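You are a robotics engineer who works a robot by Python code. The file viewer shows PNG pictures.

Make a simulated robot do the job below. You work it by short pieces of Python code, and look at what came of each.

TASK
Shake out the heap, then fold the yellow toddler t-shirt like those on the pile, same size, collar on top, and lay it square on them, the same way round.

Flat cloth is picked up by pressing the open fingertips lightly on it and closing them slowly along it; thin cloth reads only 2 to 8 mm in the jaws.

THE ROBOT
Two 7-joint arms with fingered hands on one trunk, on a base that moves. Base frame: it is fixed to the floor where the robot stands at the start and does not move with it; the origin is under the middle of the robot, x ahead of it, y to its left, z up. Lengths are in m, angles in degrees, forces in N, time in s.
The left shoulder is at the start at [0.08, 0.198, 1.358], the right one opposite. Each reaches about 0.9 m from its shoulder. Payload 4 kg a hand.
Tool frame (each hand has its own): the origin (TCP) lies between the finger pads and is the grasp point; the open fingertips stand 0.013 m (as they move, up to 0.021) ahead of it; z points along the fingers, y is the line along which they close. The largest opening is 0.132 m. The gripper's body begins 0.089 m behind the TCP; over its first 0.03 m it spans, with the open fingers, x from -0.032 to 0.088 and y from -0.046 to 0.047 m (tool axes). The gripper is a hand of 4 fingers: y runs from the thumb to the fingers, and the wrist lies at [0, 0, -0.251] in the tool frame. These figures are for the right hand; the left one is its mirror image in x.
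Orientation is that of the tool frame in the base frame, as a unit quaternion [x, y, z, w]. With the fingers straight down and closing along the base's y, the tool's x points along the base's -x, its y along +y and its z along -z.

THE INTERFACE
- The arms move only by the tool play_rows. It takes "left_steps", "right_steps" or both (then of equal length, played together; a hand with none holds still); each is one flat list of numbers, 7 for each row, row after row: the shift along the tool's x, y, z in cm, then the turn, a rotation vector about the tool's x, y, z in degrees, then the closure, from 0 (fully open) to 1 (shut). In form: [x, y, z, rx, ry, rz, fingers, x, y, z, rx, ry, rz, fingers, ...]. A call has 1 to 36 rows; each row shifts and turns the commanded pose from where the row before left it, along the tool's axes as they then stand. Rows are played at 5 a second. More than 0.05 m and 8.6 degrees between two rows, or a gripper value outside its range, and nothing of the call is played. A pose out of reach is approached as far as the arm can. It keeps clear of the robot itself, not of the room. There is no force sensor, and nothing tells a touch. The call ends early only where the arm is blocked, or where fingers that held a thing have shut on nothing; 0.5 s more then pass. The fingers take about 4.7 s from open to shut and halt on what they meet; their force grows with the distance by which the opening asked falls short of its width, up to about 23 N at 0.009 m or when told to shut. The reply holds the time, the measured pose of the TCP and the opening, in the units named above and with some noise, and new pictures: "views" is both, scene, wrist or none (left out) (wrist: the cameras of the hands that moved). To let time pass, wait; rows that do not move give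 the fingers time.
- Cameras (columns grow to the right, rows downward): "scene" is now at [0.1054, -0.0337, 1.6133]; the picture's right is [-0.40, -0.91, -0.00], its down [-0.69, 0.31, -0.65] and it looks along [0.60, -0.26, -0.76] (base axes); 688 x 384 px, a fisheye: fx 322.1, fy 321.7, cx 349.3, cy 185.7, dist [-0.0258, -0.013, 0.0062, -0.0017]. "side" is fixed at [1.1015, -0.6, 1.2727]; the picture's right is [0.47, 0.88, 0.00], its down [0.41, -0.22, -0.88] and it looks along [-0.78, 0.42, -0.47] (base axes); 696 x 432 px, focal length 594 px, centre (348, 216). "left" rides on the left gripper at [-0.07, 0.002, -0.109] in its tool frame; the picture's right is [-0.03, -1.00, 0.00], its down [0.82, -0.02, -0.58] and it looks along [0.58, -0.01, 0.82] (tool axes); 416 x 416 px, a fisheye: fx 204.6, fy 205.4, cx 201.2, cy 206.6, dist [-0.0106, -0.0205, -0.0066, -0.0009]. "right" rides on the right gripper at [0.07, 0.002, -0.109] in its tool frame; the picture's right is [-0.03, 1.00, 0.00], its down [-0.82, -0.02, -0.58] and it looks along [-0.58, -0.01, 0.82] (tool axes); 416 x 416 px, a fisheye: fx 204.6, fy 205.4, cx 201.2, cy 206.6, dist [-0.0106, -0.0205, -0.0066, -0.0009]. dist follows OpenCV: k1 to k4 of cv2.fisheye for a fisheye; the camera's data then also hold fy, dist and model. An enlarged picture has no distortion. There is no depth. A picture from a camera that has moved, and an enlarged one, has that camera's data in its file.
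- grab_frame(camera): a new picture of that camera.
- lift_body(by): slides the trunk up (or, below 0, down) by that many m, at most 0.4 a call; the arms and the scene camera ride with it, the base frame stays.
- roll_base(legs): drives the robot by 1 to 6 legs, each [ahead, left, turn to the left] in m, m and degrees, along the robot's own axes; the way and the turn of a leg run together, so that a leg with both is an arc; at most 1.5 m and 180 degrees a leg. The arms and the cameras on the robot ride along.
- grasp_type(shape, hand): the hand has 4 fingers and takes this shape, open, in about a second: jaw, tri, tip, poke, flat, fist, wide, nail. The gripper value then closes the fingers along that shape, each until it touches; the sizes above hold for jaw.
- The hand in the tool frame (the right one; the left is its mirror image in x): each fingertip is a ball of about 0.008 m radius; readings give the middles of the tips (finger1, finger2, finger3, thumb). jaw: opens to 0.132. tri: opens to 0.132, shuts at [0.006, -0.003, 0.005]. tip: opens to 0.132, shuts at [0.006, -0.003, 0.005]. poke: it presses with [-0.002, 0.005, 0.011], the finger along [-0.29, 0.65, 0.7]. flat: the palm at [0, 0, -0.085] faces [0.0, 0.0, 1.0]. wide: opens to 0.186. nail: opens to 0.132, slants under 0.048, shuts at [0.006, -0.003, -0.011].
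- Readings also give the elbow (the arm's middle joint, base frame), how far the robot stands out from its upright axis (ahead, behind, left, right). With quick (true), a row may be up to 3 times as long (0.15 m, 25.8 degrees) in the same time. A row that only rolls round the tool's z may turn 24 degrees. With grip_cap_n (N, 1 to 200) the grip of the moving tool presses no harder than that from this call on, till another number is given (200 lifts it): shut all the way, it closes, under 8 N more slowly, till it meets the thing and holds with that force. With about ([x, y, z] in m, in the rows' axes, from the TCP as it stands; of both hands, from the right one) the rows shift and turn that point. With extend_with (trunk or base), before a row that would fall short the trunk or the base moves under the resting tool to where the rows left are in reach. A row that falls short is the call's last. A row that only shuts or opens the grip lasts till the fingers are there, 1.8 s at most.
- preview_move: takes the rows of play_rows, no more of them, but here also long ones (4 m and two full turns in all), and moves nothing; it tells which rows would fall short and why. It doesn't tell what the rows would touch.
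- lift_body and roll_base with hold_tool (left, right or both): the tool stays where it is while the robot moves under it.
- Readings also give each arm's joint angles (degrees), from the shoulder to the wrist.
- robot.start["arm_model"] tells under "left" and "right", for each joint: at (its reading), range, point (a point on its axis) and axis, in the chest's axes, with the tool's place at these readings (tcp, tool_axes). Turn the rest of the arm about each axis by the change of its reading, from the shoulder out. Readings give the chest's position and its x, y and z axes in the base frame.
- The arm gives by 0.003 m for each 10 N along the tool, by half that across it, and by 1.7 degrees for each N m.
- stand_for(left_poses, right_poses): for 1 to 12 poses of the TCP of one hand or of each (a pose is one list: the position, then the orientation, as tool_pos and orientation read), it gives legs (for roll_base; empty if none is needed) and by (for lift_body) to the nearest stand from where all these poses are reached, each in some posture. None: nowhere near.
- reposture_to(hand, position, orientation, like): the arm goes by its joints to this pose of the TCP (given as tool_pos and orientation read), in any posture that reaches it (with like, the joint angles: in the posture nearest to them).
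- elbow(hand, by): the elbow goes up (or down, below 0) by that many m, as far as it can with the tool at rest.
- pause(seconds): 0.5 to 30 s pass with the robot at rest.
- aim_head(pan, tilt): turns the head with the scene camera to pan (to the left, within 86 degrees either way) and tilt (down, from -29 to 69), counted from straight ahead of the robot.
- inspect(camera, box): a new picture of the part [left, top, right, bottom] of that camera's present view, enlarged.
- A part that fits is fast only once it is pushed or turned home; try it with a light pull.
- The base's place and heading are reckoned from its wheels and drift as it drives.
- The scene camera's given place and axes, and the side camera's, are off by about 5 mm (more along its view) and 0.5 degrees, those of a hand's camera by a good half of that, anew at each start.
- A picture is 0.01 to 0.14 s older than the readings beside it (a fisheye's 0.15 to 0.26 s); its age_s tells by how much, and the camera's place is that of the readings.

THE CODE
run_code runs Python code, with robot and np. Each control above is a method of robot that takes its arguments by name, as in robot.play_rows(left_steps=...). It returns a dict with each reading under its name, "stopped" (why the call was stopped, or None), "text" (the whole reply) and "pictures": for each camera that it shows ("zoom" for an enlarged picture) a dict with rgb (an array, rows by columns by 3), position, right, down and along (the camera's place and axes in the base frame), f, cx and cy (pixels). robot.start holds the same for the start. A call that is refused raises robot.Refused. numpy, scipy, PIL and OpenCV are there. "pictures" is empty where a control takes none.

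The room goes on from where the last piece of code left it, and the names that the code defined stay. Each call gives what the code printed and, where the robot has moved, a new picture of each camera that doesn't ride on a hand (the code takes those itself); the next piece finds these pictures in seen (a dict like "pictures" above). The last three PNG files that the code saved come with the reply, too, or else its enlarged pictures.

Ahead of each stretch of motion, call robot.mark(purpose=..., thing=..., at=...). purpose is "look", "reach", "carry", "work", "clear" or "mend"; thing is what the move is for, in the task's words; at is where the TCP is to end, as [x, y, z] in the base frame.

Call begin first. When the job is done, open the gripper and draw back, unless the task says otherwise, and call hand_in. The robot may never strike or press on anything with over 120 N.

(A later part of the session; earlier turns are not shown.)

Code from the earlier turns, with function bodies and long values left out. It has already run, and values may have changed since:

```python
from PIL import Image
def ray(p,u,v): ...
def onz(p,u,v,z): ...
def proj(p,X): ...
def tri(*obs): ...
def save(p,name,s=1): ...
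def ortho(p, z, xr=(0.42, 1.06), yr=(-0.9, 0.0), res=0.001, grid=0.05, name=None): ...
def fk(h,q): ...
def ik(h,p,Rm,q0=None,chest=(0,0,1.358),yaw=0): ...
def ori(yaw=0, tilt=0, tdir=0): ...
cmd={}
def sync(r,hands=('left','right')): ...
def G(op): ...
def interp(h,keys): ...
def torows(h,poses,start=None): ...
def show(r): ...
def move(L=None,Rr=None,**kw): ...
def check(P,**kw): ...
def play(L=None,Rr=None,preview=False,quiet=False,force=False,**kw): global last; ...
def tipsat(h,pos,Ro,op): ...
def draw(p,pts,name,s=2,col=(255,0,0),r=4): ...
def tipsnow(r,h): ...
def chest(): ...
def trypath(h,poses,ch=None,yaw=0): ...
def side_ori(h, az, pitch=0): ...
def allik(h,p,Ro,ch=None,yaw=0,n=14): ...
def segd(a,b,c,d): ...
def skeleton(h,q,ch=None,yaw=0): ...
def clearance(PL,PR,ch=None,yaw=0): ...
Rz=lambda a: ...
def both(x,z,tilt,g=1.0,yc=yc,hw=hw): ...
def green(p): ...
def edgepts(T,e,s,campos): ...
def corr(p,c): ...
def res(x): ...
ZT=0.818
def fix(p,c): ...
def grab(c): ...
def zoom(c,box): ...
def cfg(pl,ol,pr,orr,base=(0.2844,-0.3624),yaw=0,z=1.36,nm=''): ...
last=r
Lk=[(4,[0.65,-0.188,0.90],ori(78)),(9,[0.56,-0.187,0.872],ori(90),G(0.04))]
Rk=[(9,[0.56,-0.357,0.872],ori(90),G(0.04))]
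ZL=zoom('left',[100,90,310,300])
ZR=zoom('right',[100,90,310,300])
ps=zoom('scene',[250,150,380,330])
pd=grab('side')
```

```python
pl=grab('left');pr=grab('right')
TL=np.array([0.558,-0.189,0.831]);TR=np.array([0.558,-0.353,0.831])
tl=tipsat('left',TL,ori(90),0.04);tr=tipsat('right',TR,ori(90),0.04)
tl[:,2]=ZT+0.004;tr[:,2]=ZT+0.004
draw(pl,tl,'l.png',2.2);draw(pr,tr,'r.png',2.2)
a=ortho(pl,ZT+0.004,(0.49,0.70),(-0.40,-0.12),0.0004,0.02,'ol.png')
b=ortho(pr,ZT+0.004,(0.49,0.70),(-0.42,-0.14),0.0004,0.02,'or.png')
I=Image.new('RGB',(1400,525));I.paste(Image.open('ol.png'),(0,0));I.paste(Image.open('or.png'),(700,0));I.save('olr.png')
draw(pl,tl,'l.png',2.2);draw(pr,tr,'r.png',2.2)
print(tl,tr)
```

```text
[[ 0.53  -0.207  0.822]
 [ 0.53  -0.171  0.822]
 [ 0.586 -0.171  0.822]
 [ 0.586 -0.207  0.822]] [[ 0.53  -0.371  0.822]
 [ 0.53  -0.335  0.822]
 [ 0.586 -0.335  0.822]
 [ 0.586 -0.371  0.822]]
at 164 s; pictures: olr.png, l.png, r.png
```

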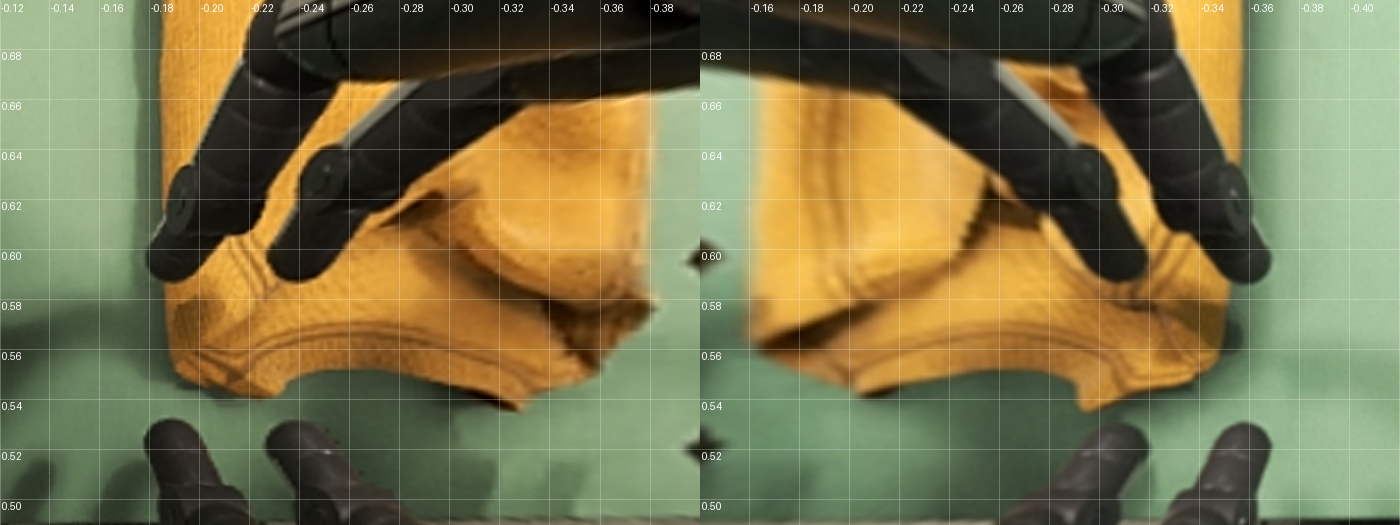

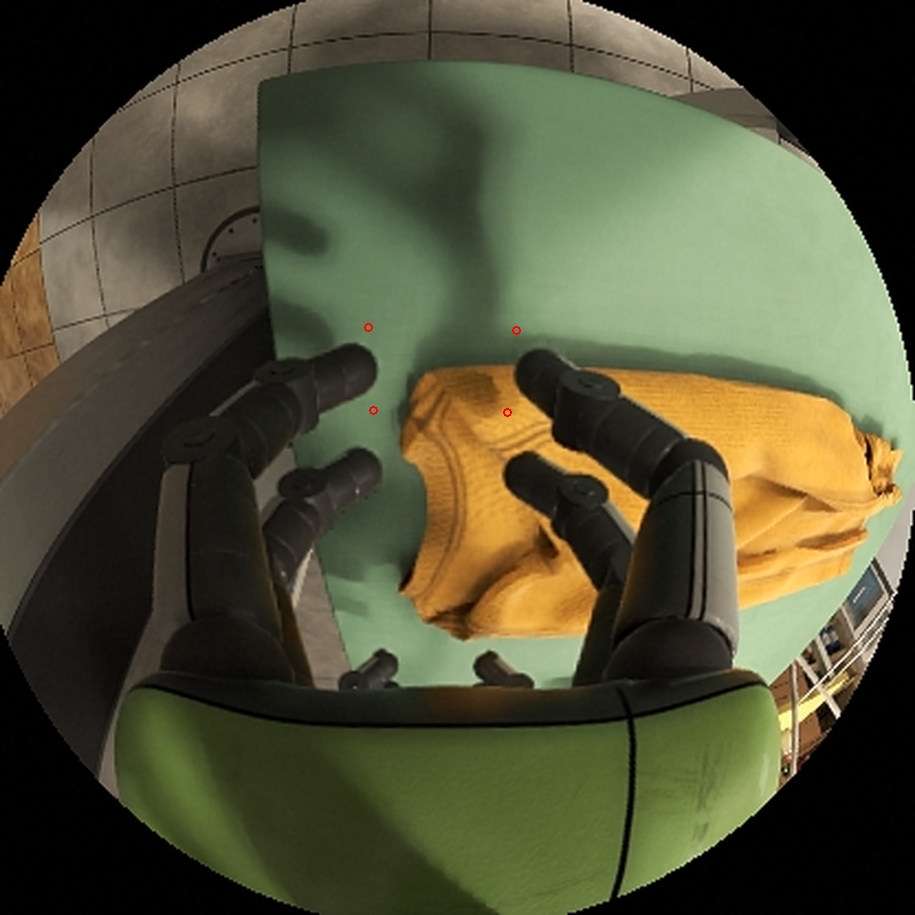

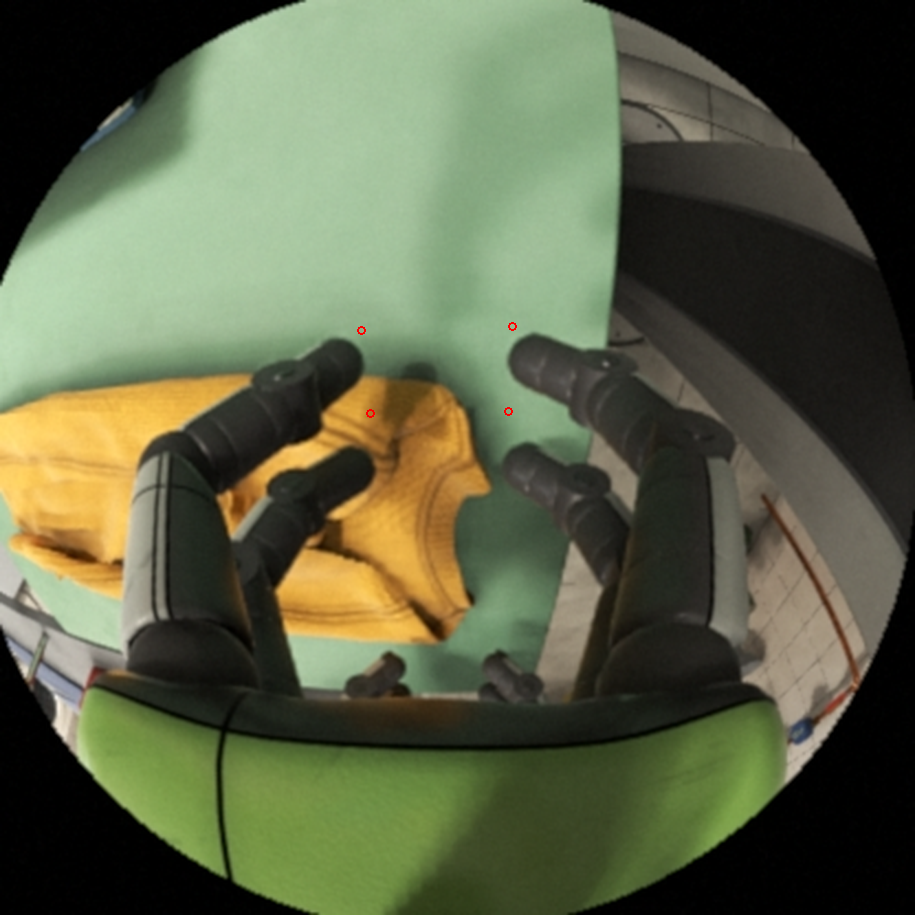

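```python
robot.mark(purpose='reach',thing='shoulders of the yellow t-shirt',at=[0.567,-0.188,0.831])
O=ori(90)
r=move([(4,[0.559,-0.188,0.838],O,G(0.04)),(6,[0.559,-0.188,0.8315],O,G(0.04)),(15,[0.567,-0.188,0.8315],O,1.0),(17,None,None,1.0)],
       [(4,[0.559,-0.354,0.838],O,G(0.04)),(6,[0.559,-0.354,0.8315],O,G(0.04)),(15,[0.567,-0.354,0.8315],O,1.0),(17,None,None,1.0)])
pl=grab('left');pr=grab('right')
I=Image.new('RGB',(1400,700));I.paste(Image.fromarray(zoom('left',[110,110,300,300])['rgb']).resize((700,700)),(0,0));I.paste(Image.fromarray(zoom('right',[110,110,300,300])['rgb']).resize((700,700)),(700,0));I.save('lr.png')
save(zoom('side',[280,220,500,370]),'s.png',1)
```

```text
t 169.4 stopped None
left [ 0.5675 -0.1891  0.8343] err [ 0.5 -1.1  2.8] ang 0.2 open 0.0 tip low z [0.8203 0.8229 0.8231 0.8215] q [-9.2, -46.2, 16.6, 128.3, 137.8, 122.2, -33.0] elbow [0.264, -0.14, 1.075]
right [ 0.5662 -0.3524  0.8353] err [-0.8  1.6  3.8] ang 0.5 open 0.0 tip low z [0.8217 0.8228 0.8241 0.8213] q [-57.9, -39.5, 43.4, 97.8, 135.1, 126.6, 13.3] elbow [0.404, -0.613, 1.06]
chest [0.3536, -0.3653, 1.3546]
at 169 s; pictures: scene, side, lr.png, s.png
```

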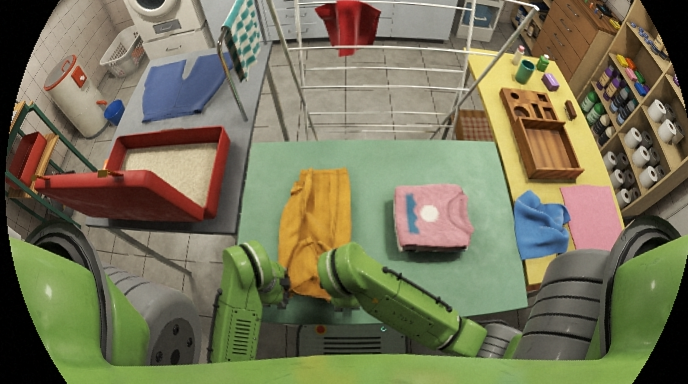

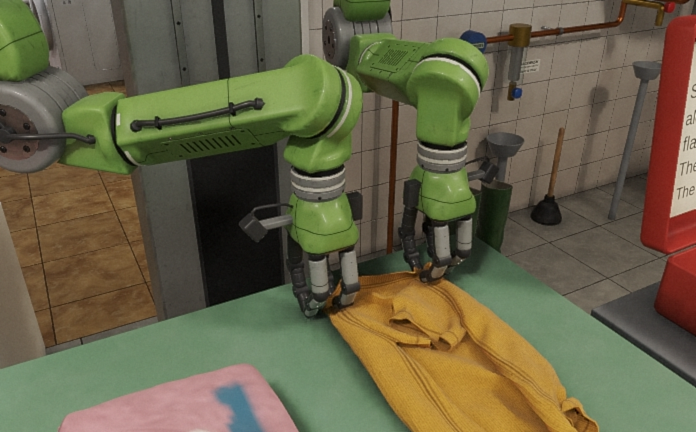

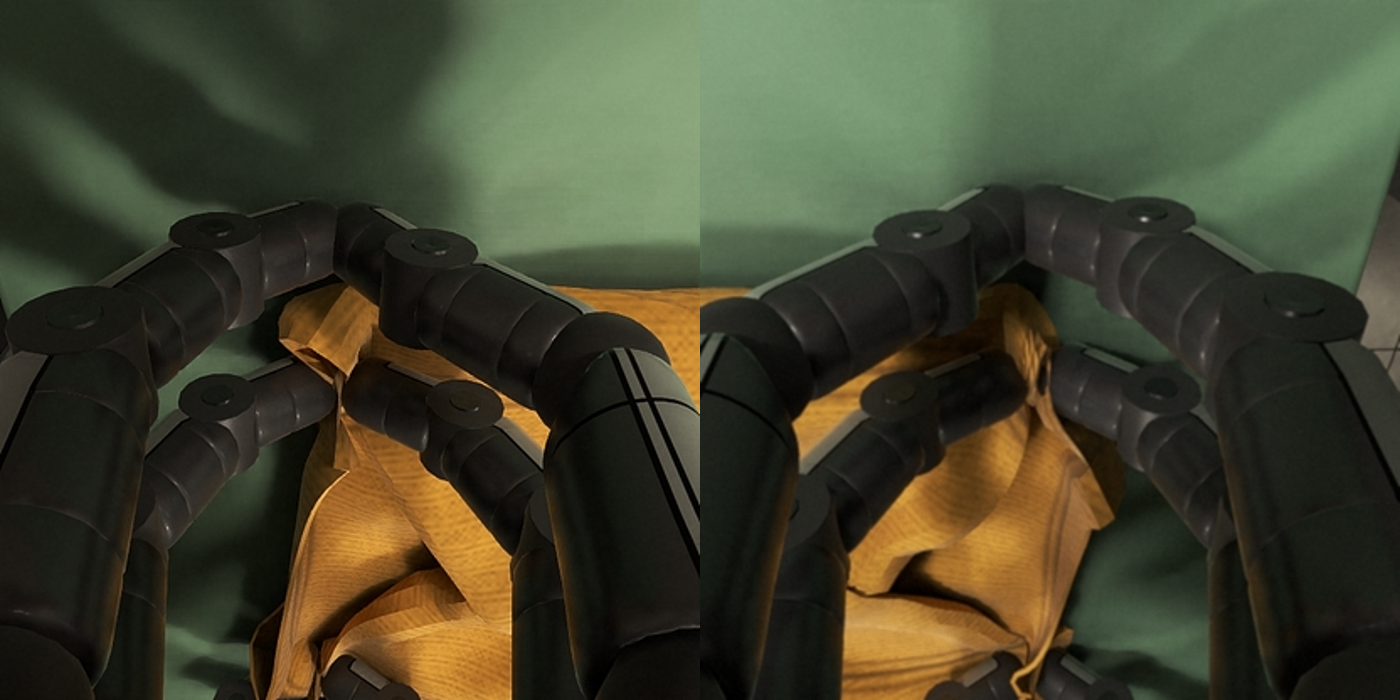

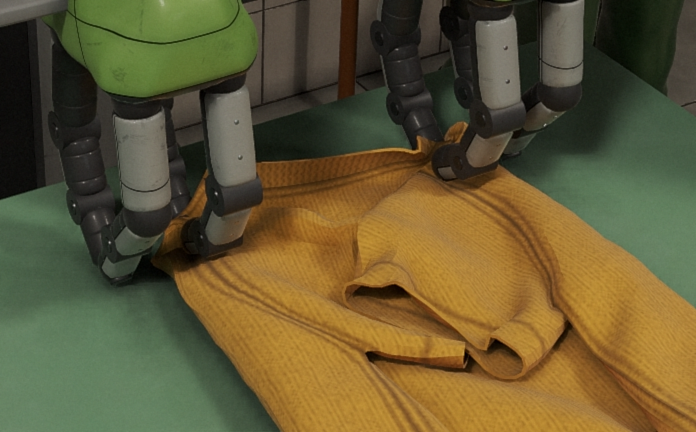

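```python
print(tipsnow(last,'left'),tipsnow(last,'right'))
ps=zoom('scene',[250,150,380,330])
ortho(ps,ZT+0.005,(0.48,1.0),(-0.45,-0.08),0.0006,0.05,'o1.png')
def arc1(y0,y1,xend=0.872):
    K=[(3,[0.578,y0,0.872],ori(90)),(7,[0.622,y0*0.8+y1*0.2,0.928],ori(90)),(12,[0.715,y0*0.5+y1*0.5,0.968],ori(90,5,180)),(17,[0.808,y0*0.2+y1*0.8,0.935],ori(90,11,180)),(21,[0.858,y1,0.885],ori(90,15,180)),(24,[xend,y1,0.862],ori(90,15,180))]
    return K
KL=arc1(-0.188,-0.194);KR=arc1(-0.354,-0.360)
move(KL,KR,preview=True)
clearance(interp('left',KL),interp('right',KR))
```

```text
[[ 0.5626 -0.1709  0.8283]
 [ 0.5606 -0.2068  0.8309]
 [ 0.5772 -0.2067  0.8311]
 [ 0.571  -0.1712  0.8295]] [[ 0.5611 -0.3703  0.8297]
 [ 0.5566 -0.3339  0.8308]
 [ 0.5732 -0.3345  0.8321]
 [ 0.5712 -0.3713  0.8293]]
left max step 2.19 1.2
right max step 2.19 1.2
every row is in reach
left fingertips at the last pose, as now bent (base frame): [[0.866, -0.177, 0.858], [0.864, -0.213, 0.86], [0.88, -0.213, 0.857], [0.875, -0.177, 0.856]]
right fingertips at the last pose, as now bent (base frame): [[0.866, -0.378, 0.858], [0.861, -0.342, 0.861], [0.878, -0.342, 0.858], [0.875, -0.379, 0.856]]
ik err 0.0 0.0 q [ -3.  16.  35.  44. 126. 142. -52.] [-22.  28.  30.  31. 139. 129. -24.] clear [0.05 0.05 0.05 0.05 0.05 0.05 0.05 0.05 0.05 0.05 0.05 0.05 0.05 0.05
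 0.05 0.05 0.05 0.05 0.05 0.05 0.05 0.05 0.05 0.05]
at 169 s; pictures: scene, side, o1.png
```

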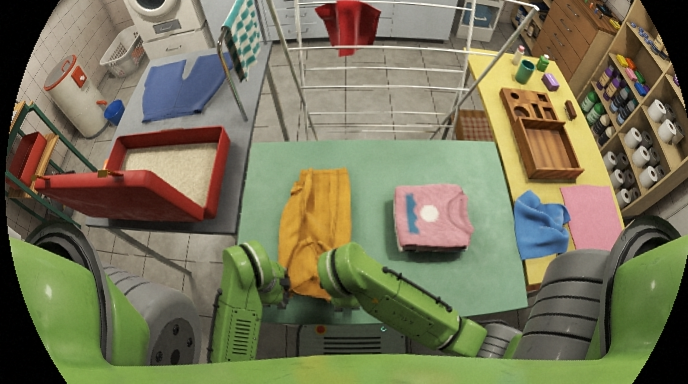

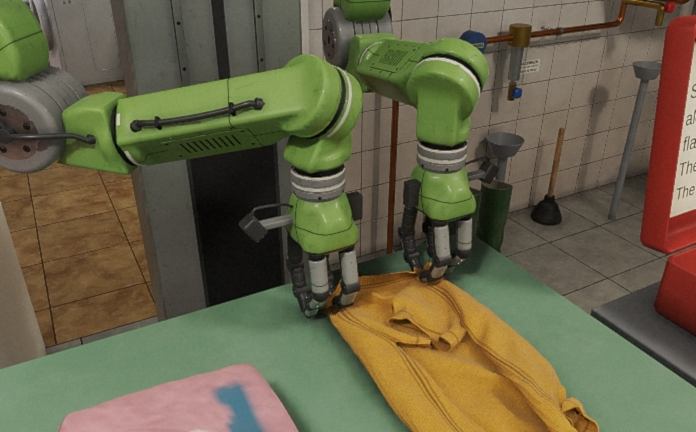

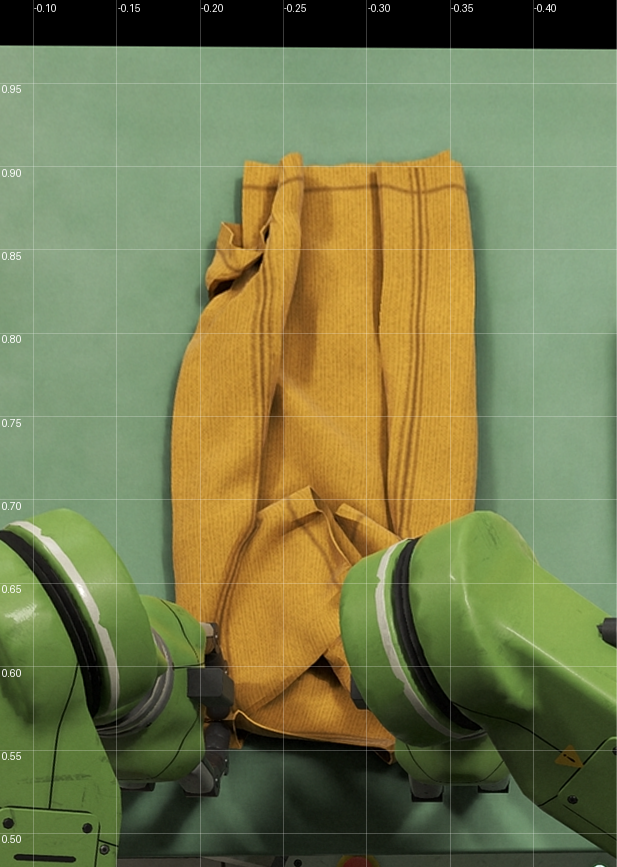

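```python
robot.mark(purpose='work',thing='yellow t-shirt: fold collar half over onto the hem half',at=[0.872,-0.194,0.862])
KL=arc1(-0.188,-0.194);KR=arc1(-0.354,-0.361)
PL=interp('left',KL);PR=interp('right',KR)
r=play(PL[:12],PR[:12])
save(zoom('side',[250,150,580,432]),'s.png',1.5)
I=Image.new('RGB',(1400,700));I.paste(Image.fromarray(grab('left')['rgb']).resize((700,700)),(0,0));I.paste(Image.fromarray(grab('right')['rgb']).resize((700,700)),(700,0));I.save('lr.png')
```

```text
t 172.4 stopped None
left [ 0.7157 -0.1915  0.9679] err [ 0.7 -0.5 -0.1] ang 0.1 open 0.0 tip low z [0.9543 0.9571 0.9559 0.9548] q [-4.6, -47.3, 84.4, 75.5, 108.7, 161.4, -67.2] elbow [0.441, -0.168, 1.135]
right [ 0.7148 -0.3565  0.9684] err [-0.2  1.   0.4] ang 0.3 open 0.0 tip low z [0.9553 0.9568 0.9566 0.954 ] q [-34.4, -30.3, 80.4, 62.5, 114.7, 157.6, -32.8] elbow [0.491, -0.525, 1.136]
chest [0.3563, -0.3646, 1.3607]
at 173 s; pictures: scene, side, s.png, lr.png
```

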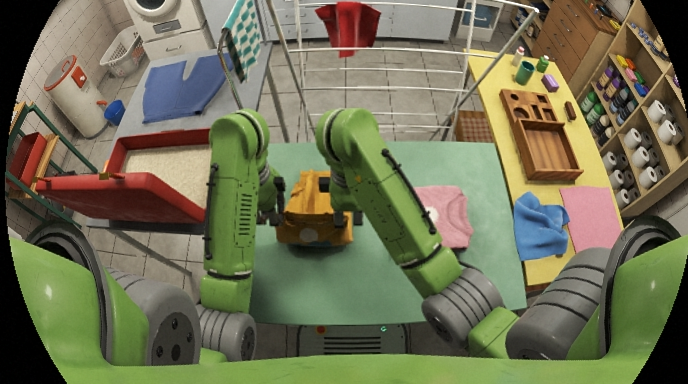

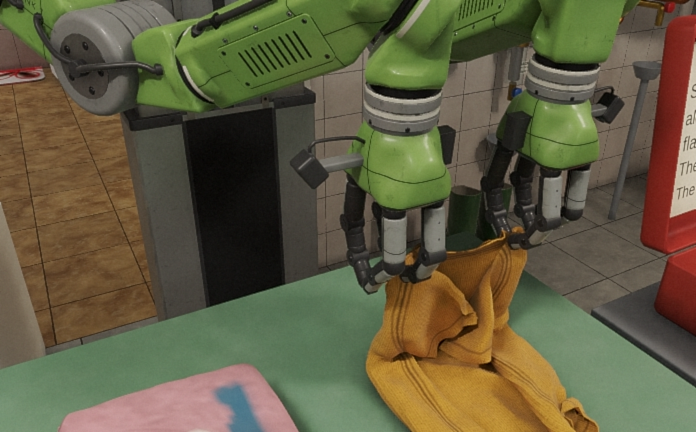

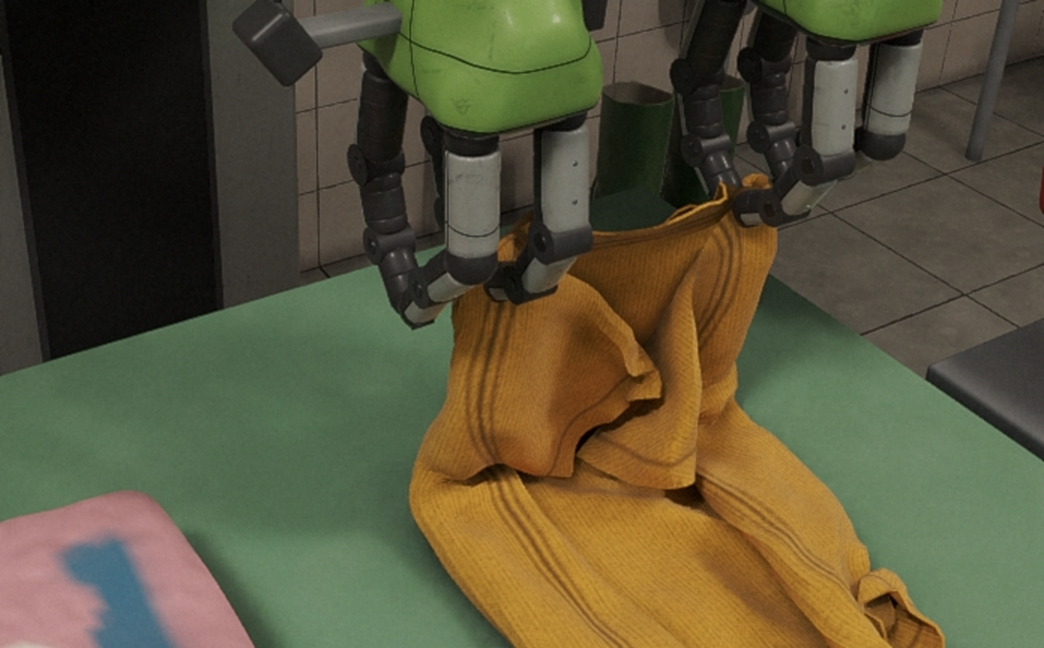

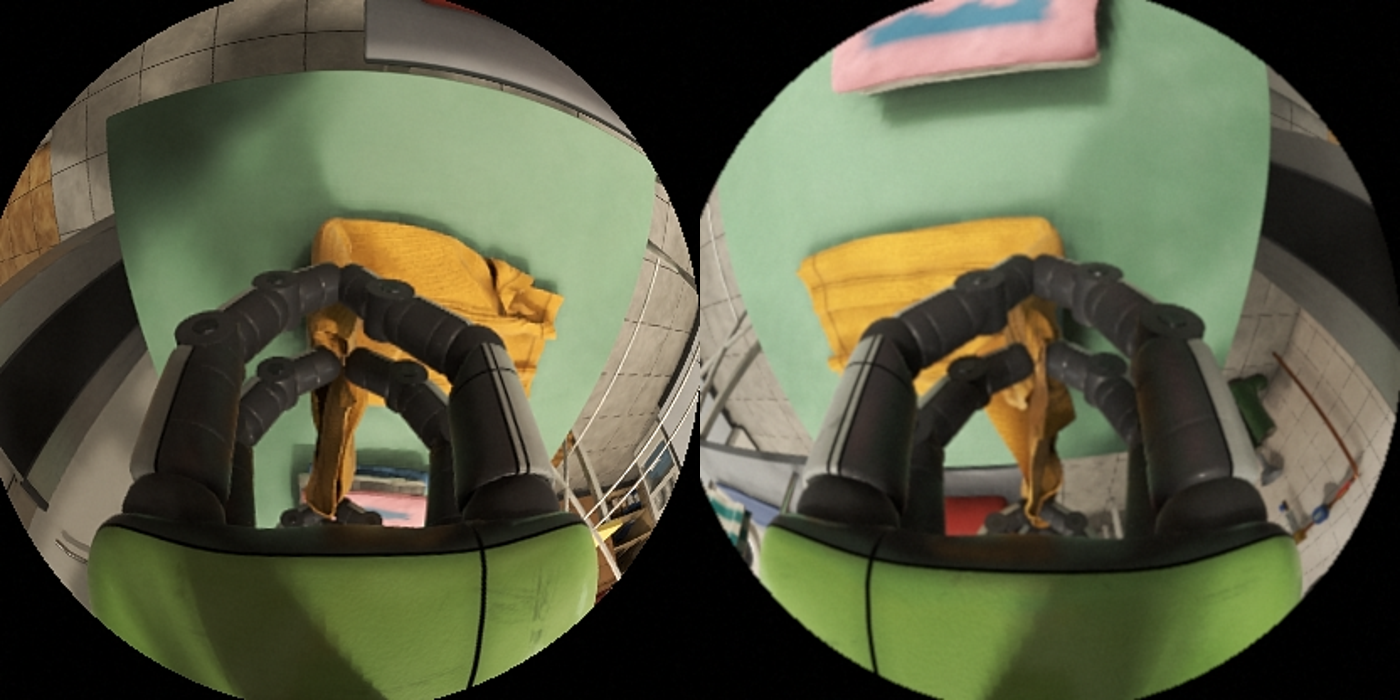

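```python
r=play(PL[12:],PR[12:])
ps=zoom('scene',[250,150,380,330])
ortho(ps,ZT+0.02,(0.62,1.0),(-0.45,-0.08),0.0005,0.05,'o1.png')
save(zoom('side',[340,250,660,432]),'s.png',1.8)
I=Image.new('RGB',(1400,700));I.paste(Image.fromarray(grab('left')['rgb']).resize((700,700)),(0,0));I.paste(Image.fromarray(grab('right')['rgb']).resize((700,700)),(700,0));I.save('lr.png')
```

```text
t 176.4 stopped None
left [ 0.8719 -0.1947  0.8615] err [-0.1 -0.7 -0.5] ang 0.2 open 0.0 tip low z [0.8489 0.852  0.8479 0.8479] q [-3.2, 13.9, 36.3, 44.4, 126.4, 140.8, -51.3] elbow [0.627, -0.178, 1.118]
right [ 0.8719 -0.361   0.8627] err [-0.1  0.   0.7] ang 0.2 open 0.0 tip low z [0.8507 0.8528 0.8497 0.8477] q [-22.0, 26.2, 29.0, 34.9, 138.2, 130.5, -24.8] elbow [0.651, -0.475, 1.144]
chest [0.3589, -0.3644, 1.3607]
at 176 s; pictures: scene, side, o1.png, s.png, lr.png
```

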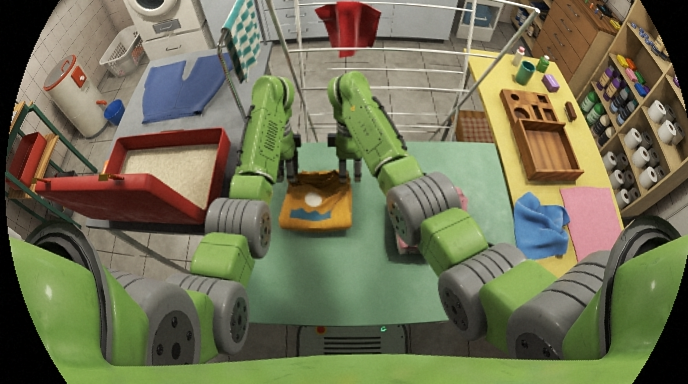

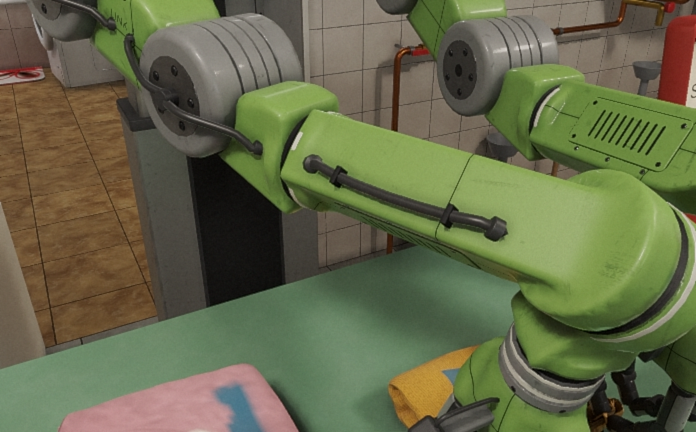

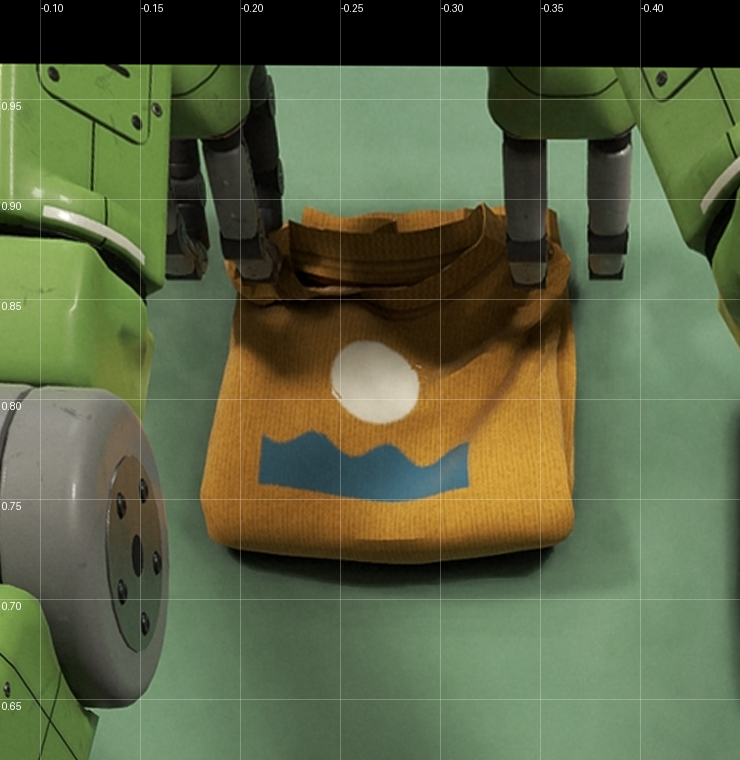

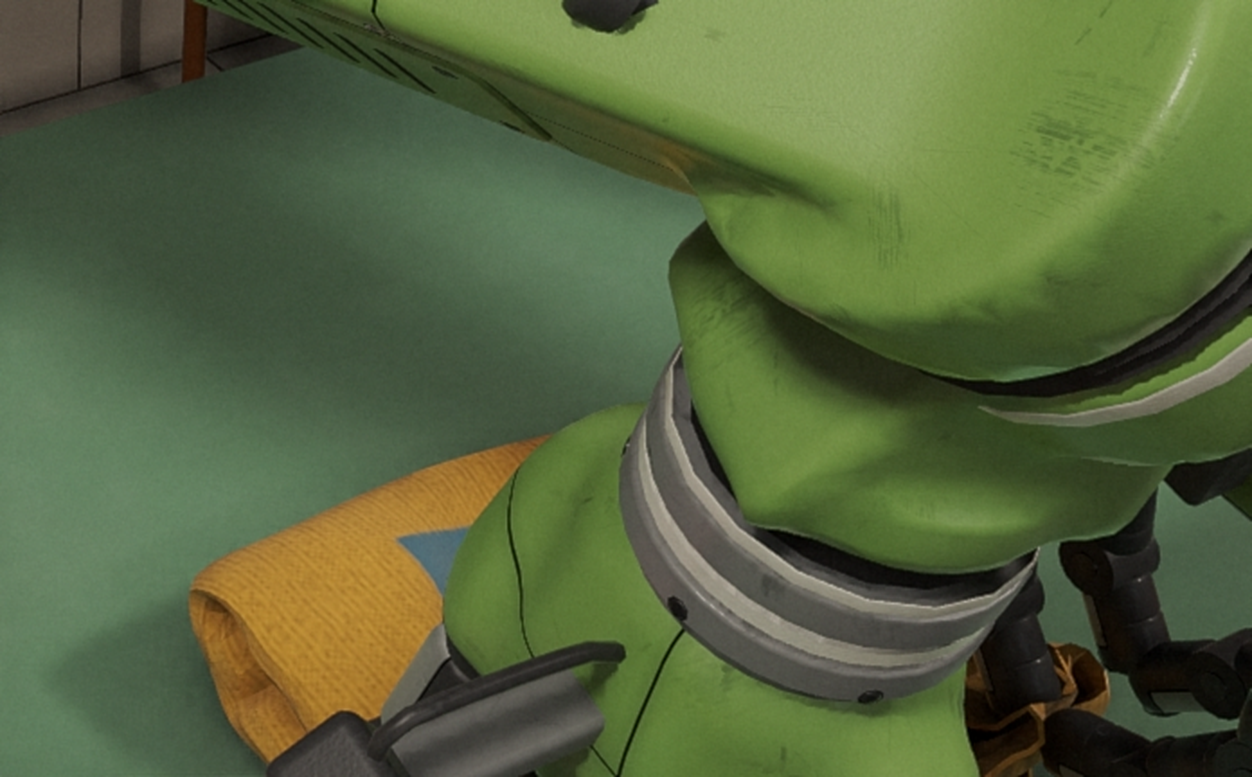

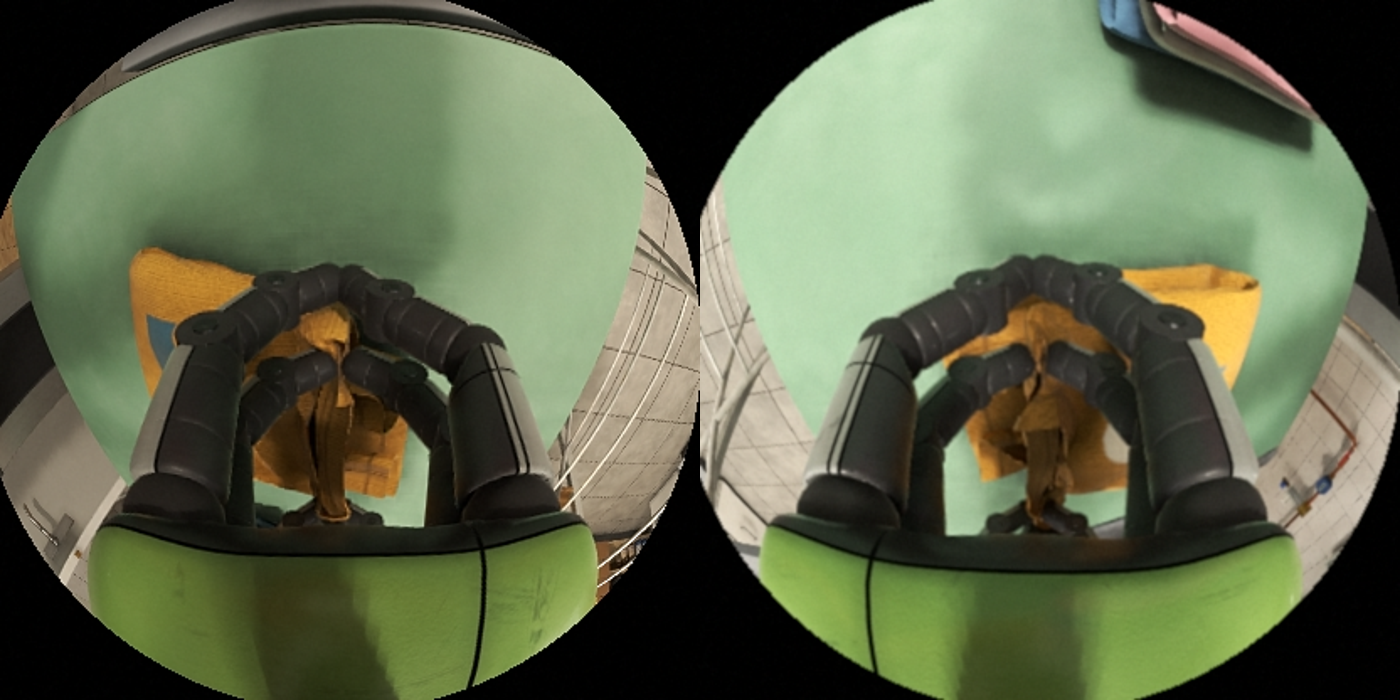

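```python
robot.mark(purpose='work',thing='yellow t-shirt: lay the shoulders on the hem',at=[0.882,-0.195,0.847])
Ot=ori(90,15,180)
KL=[(3,[0.882,-0.195,0.847],Ot,1.0)];KR=[(3,[0.882,-0.362,0.847],Ot,1.0)]
r=move(KL,KR,quiet=True)
robot.mark(purpose='clear',thing='yellow t-shirt shoulders',at=[0.906,-0.197,0.880])
KL=[(4,[0.892,-0.195,0.848],Ot,G(0.018)),(8,[0.908,-0.195,0.852],ori(90,10,180),G(0.04)),(12,[0.906,-0.200,0.880],ori(90,4,180),G(0.04))]
KR=[(4,[0.892,-0.362,0.848],Ot,G(0.018)),(8,[0.908,-0.362,0.852],ori(90,10,180),G(0.04)),(12,[0.906,-0.363,0.880],ori(90,4,180),G(0.04))]
r=move(KL,KR)
ps=zoom('scene',[250,150,380,330])
ortho(ps,ZT+0.015,(0.66,1.0),(-0.45,-0.10),0.0004,0.05,'o1.png')
pl=grab('left');pr=grab('right')
I=Image.new('RGB',(1600,800));I.paste(Image.fromarray(zoom('left',[60,90,320,350])['rgb']).resize((800,800)),(0,0));I.paste(Image.fromarray(zoom('right',[90,90,350,350])['rgb']).resize((800,800)),(800,0));I.save('lr.png')
```

```text
t 180.4 stopped None
left [ 0.9061 -0.1999  0.8798] err [ 0.1  0.1 -0.2] ang 0.3 open 0.039 tip low z [0.8684 0.868  0.8645 0.865 ] q [-4.0, 11.6, 35.5, 54.2, 130.9, 133.2, -45.2] elbow [0.616, -0.18, 1.108]
right [ 0.9056 -0.3626  0.881 ] err [-0.4  0.4  1. ] ang 0.1 open 0.0394 tip low z [0.8699 0.8702 0.8646 0.8661] q [-22.3, 21.4, 31.6, 44.1, 137.5, 125.3, -21.6] elbow [0.636, -0.48, 1.132]
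chest [0.359, -0.3644, 1.3607]
at 180 s; pictures: scene, side, o1.png, lr.png
```

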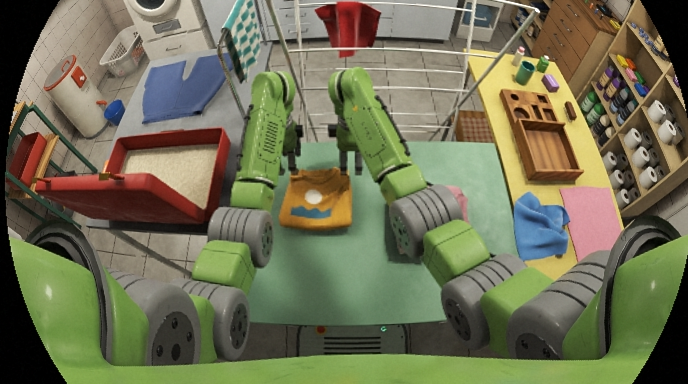

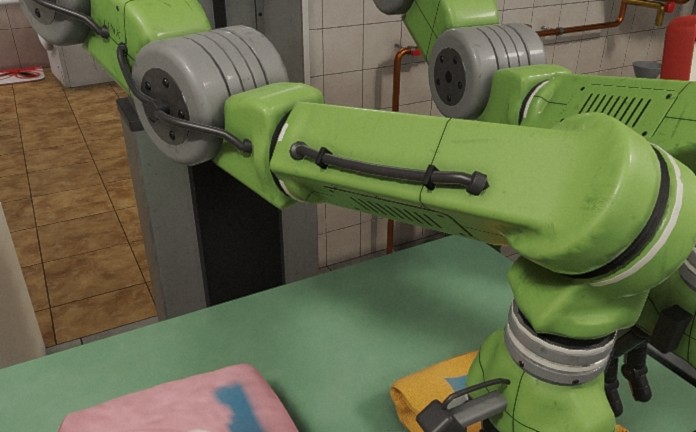

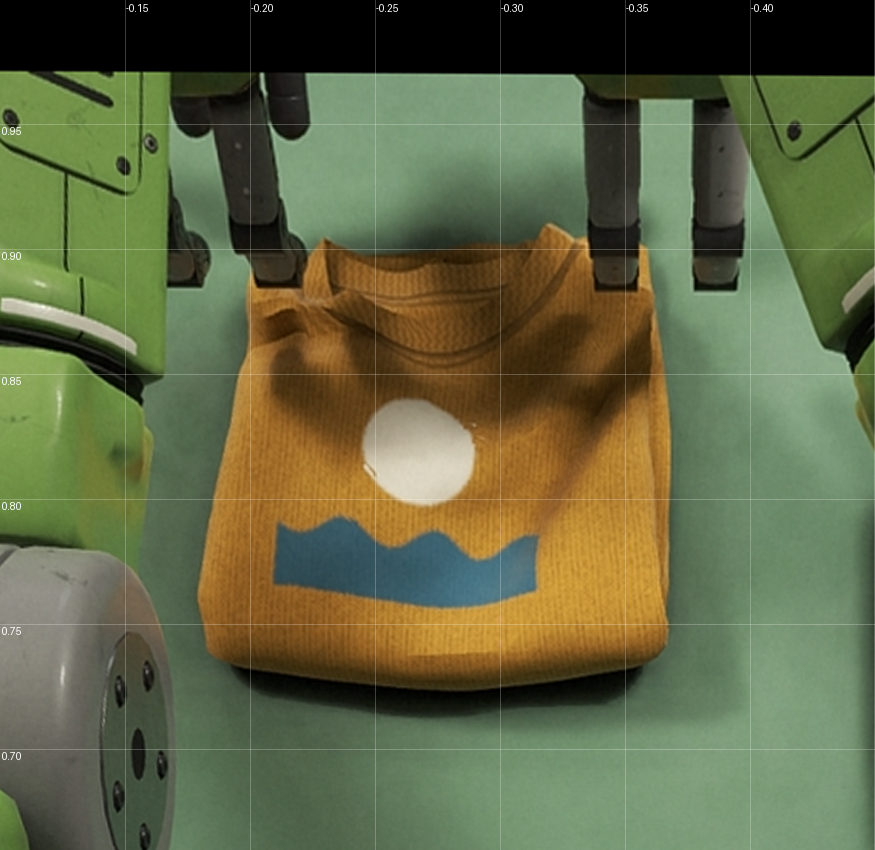

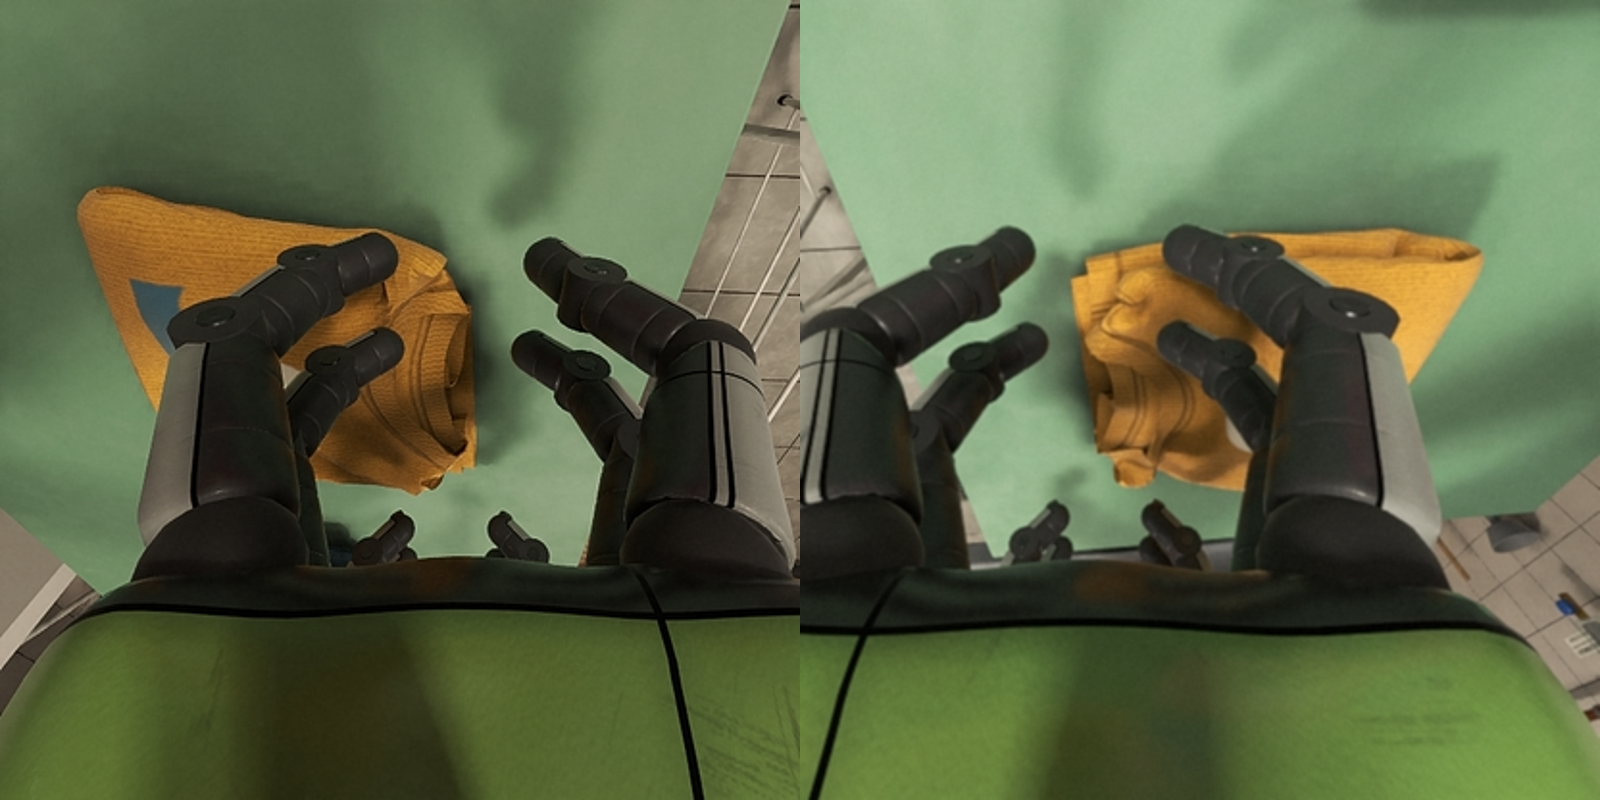

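```python
zl=zoom('left',[130,130,270,270]);zr=zoom('right',[150,130,290,270])
ortho(zl,ZT+0.008,(0.82,0.95),(-0.31,-0.17),0.0002,0.02,'ol.png')
ortho(zr,ZT+0.008,(0.82,0.95),(-0.39,-0.25),0.0002,0.02,'or.png')
I=Image.new('RGB',(1400,650));I.paste(Image.open('ol.png'),(0,0));I.paste(Image.open('or.png'),(700,0));I.save('olr.png')
I=Image.new('RGB',(1600,800));I.paste(Image.fromarray(zl['rgb']).resize((800,800)),(0,0));I.paste(Image.fromarray(zr['rgb']).resize((800,800)),(800,0));I.save('lr.png')
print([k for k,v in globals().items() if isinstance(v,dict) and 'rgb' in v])
import inspect as _i
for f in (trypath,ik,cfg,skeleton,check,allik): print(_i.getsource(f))
```

```text
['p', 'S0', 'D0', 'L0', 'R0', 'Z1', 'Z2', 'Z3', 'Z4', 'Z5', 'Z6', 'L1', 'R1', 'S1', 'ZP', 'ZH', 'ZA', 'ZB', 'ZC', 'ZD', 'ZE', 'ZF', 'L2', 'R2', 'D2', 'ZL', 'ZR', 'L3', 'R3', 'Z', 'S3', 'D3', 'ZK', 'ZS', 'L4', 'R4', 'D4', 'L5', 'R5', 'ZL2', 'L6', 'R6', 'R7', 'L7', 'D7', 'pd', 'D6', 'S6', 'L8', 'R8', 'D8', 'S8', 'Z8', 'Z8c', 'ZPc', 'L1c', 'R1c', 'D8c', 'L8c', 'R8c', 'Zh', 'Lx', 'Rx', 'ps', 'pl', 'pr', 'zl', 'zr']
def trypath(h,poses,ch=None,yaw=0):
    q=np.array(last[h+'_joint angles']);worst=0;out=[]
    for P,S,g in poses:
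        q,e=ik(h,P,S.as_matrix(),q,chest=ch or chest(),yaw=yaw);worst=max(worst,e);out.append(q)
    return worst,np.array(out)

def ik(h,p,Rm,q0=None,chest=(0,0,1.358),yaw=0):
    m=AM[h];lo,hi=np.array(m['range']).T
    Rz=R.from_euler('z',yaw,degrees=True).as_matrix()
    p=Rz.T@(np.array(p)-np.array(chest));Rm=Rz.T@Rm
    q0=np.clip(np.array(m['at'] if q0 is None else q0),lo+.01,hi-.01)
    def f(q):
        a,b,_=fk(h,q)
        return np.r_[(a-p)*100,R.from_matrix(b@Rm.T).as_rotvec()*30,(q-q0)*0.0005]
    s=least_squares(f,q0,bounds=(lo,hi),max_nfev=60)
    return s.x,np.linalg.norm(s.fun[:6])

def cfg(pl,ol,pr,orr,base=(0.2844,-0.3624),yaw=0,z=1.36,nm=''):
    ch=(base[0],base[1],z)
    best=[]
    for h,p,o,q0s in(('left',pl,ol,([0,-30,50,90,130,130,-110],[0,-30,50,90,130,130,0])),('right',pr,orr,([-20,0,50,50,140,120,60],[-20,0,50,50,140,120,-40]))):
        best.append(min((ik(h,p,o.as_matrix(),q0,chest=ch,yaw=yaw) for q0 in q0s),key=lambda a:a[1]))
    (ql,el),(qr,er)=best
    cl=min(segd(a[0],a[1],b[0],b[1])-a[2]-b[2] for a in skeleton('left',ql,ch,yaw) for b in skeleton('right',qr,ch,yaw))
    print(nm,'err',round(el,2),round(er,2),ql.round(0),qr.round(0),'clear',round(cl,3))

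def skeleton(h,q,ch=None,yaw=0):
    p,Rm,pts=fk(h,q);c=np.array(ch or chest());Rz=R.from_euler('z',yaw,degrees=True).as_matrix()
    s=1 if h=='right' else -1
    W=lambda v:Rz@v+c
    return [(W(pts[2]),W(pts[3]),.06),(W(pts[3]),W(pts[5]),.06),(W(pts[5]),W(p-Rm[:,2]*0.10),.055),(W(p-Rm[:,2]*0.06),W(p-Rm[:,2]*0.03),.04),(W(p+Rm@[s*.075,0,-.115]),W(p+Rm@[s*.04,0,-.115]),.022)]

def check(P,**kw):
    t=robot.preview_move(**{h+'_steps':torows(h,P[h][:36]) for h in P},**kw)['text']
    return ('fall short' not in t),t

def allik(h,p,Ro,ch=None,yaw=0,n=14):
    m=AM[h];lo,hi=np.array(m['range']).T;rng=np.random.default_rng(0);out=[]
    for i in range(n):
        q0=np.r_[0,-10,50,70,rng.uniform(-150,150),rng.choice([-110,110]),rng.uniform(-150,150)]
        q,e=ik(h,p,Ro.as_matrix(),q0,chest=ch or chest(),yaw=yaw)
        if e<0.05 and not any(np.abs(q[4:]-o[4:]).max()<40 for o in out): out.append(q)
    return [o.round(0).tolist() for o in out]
at 180 s; pictures: or.png, olr.png, lr.png
```

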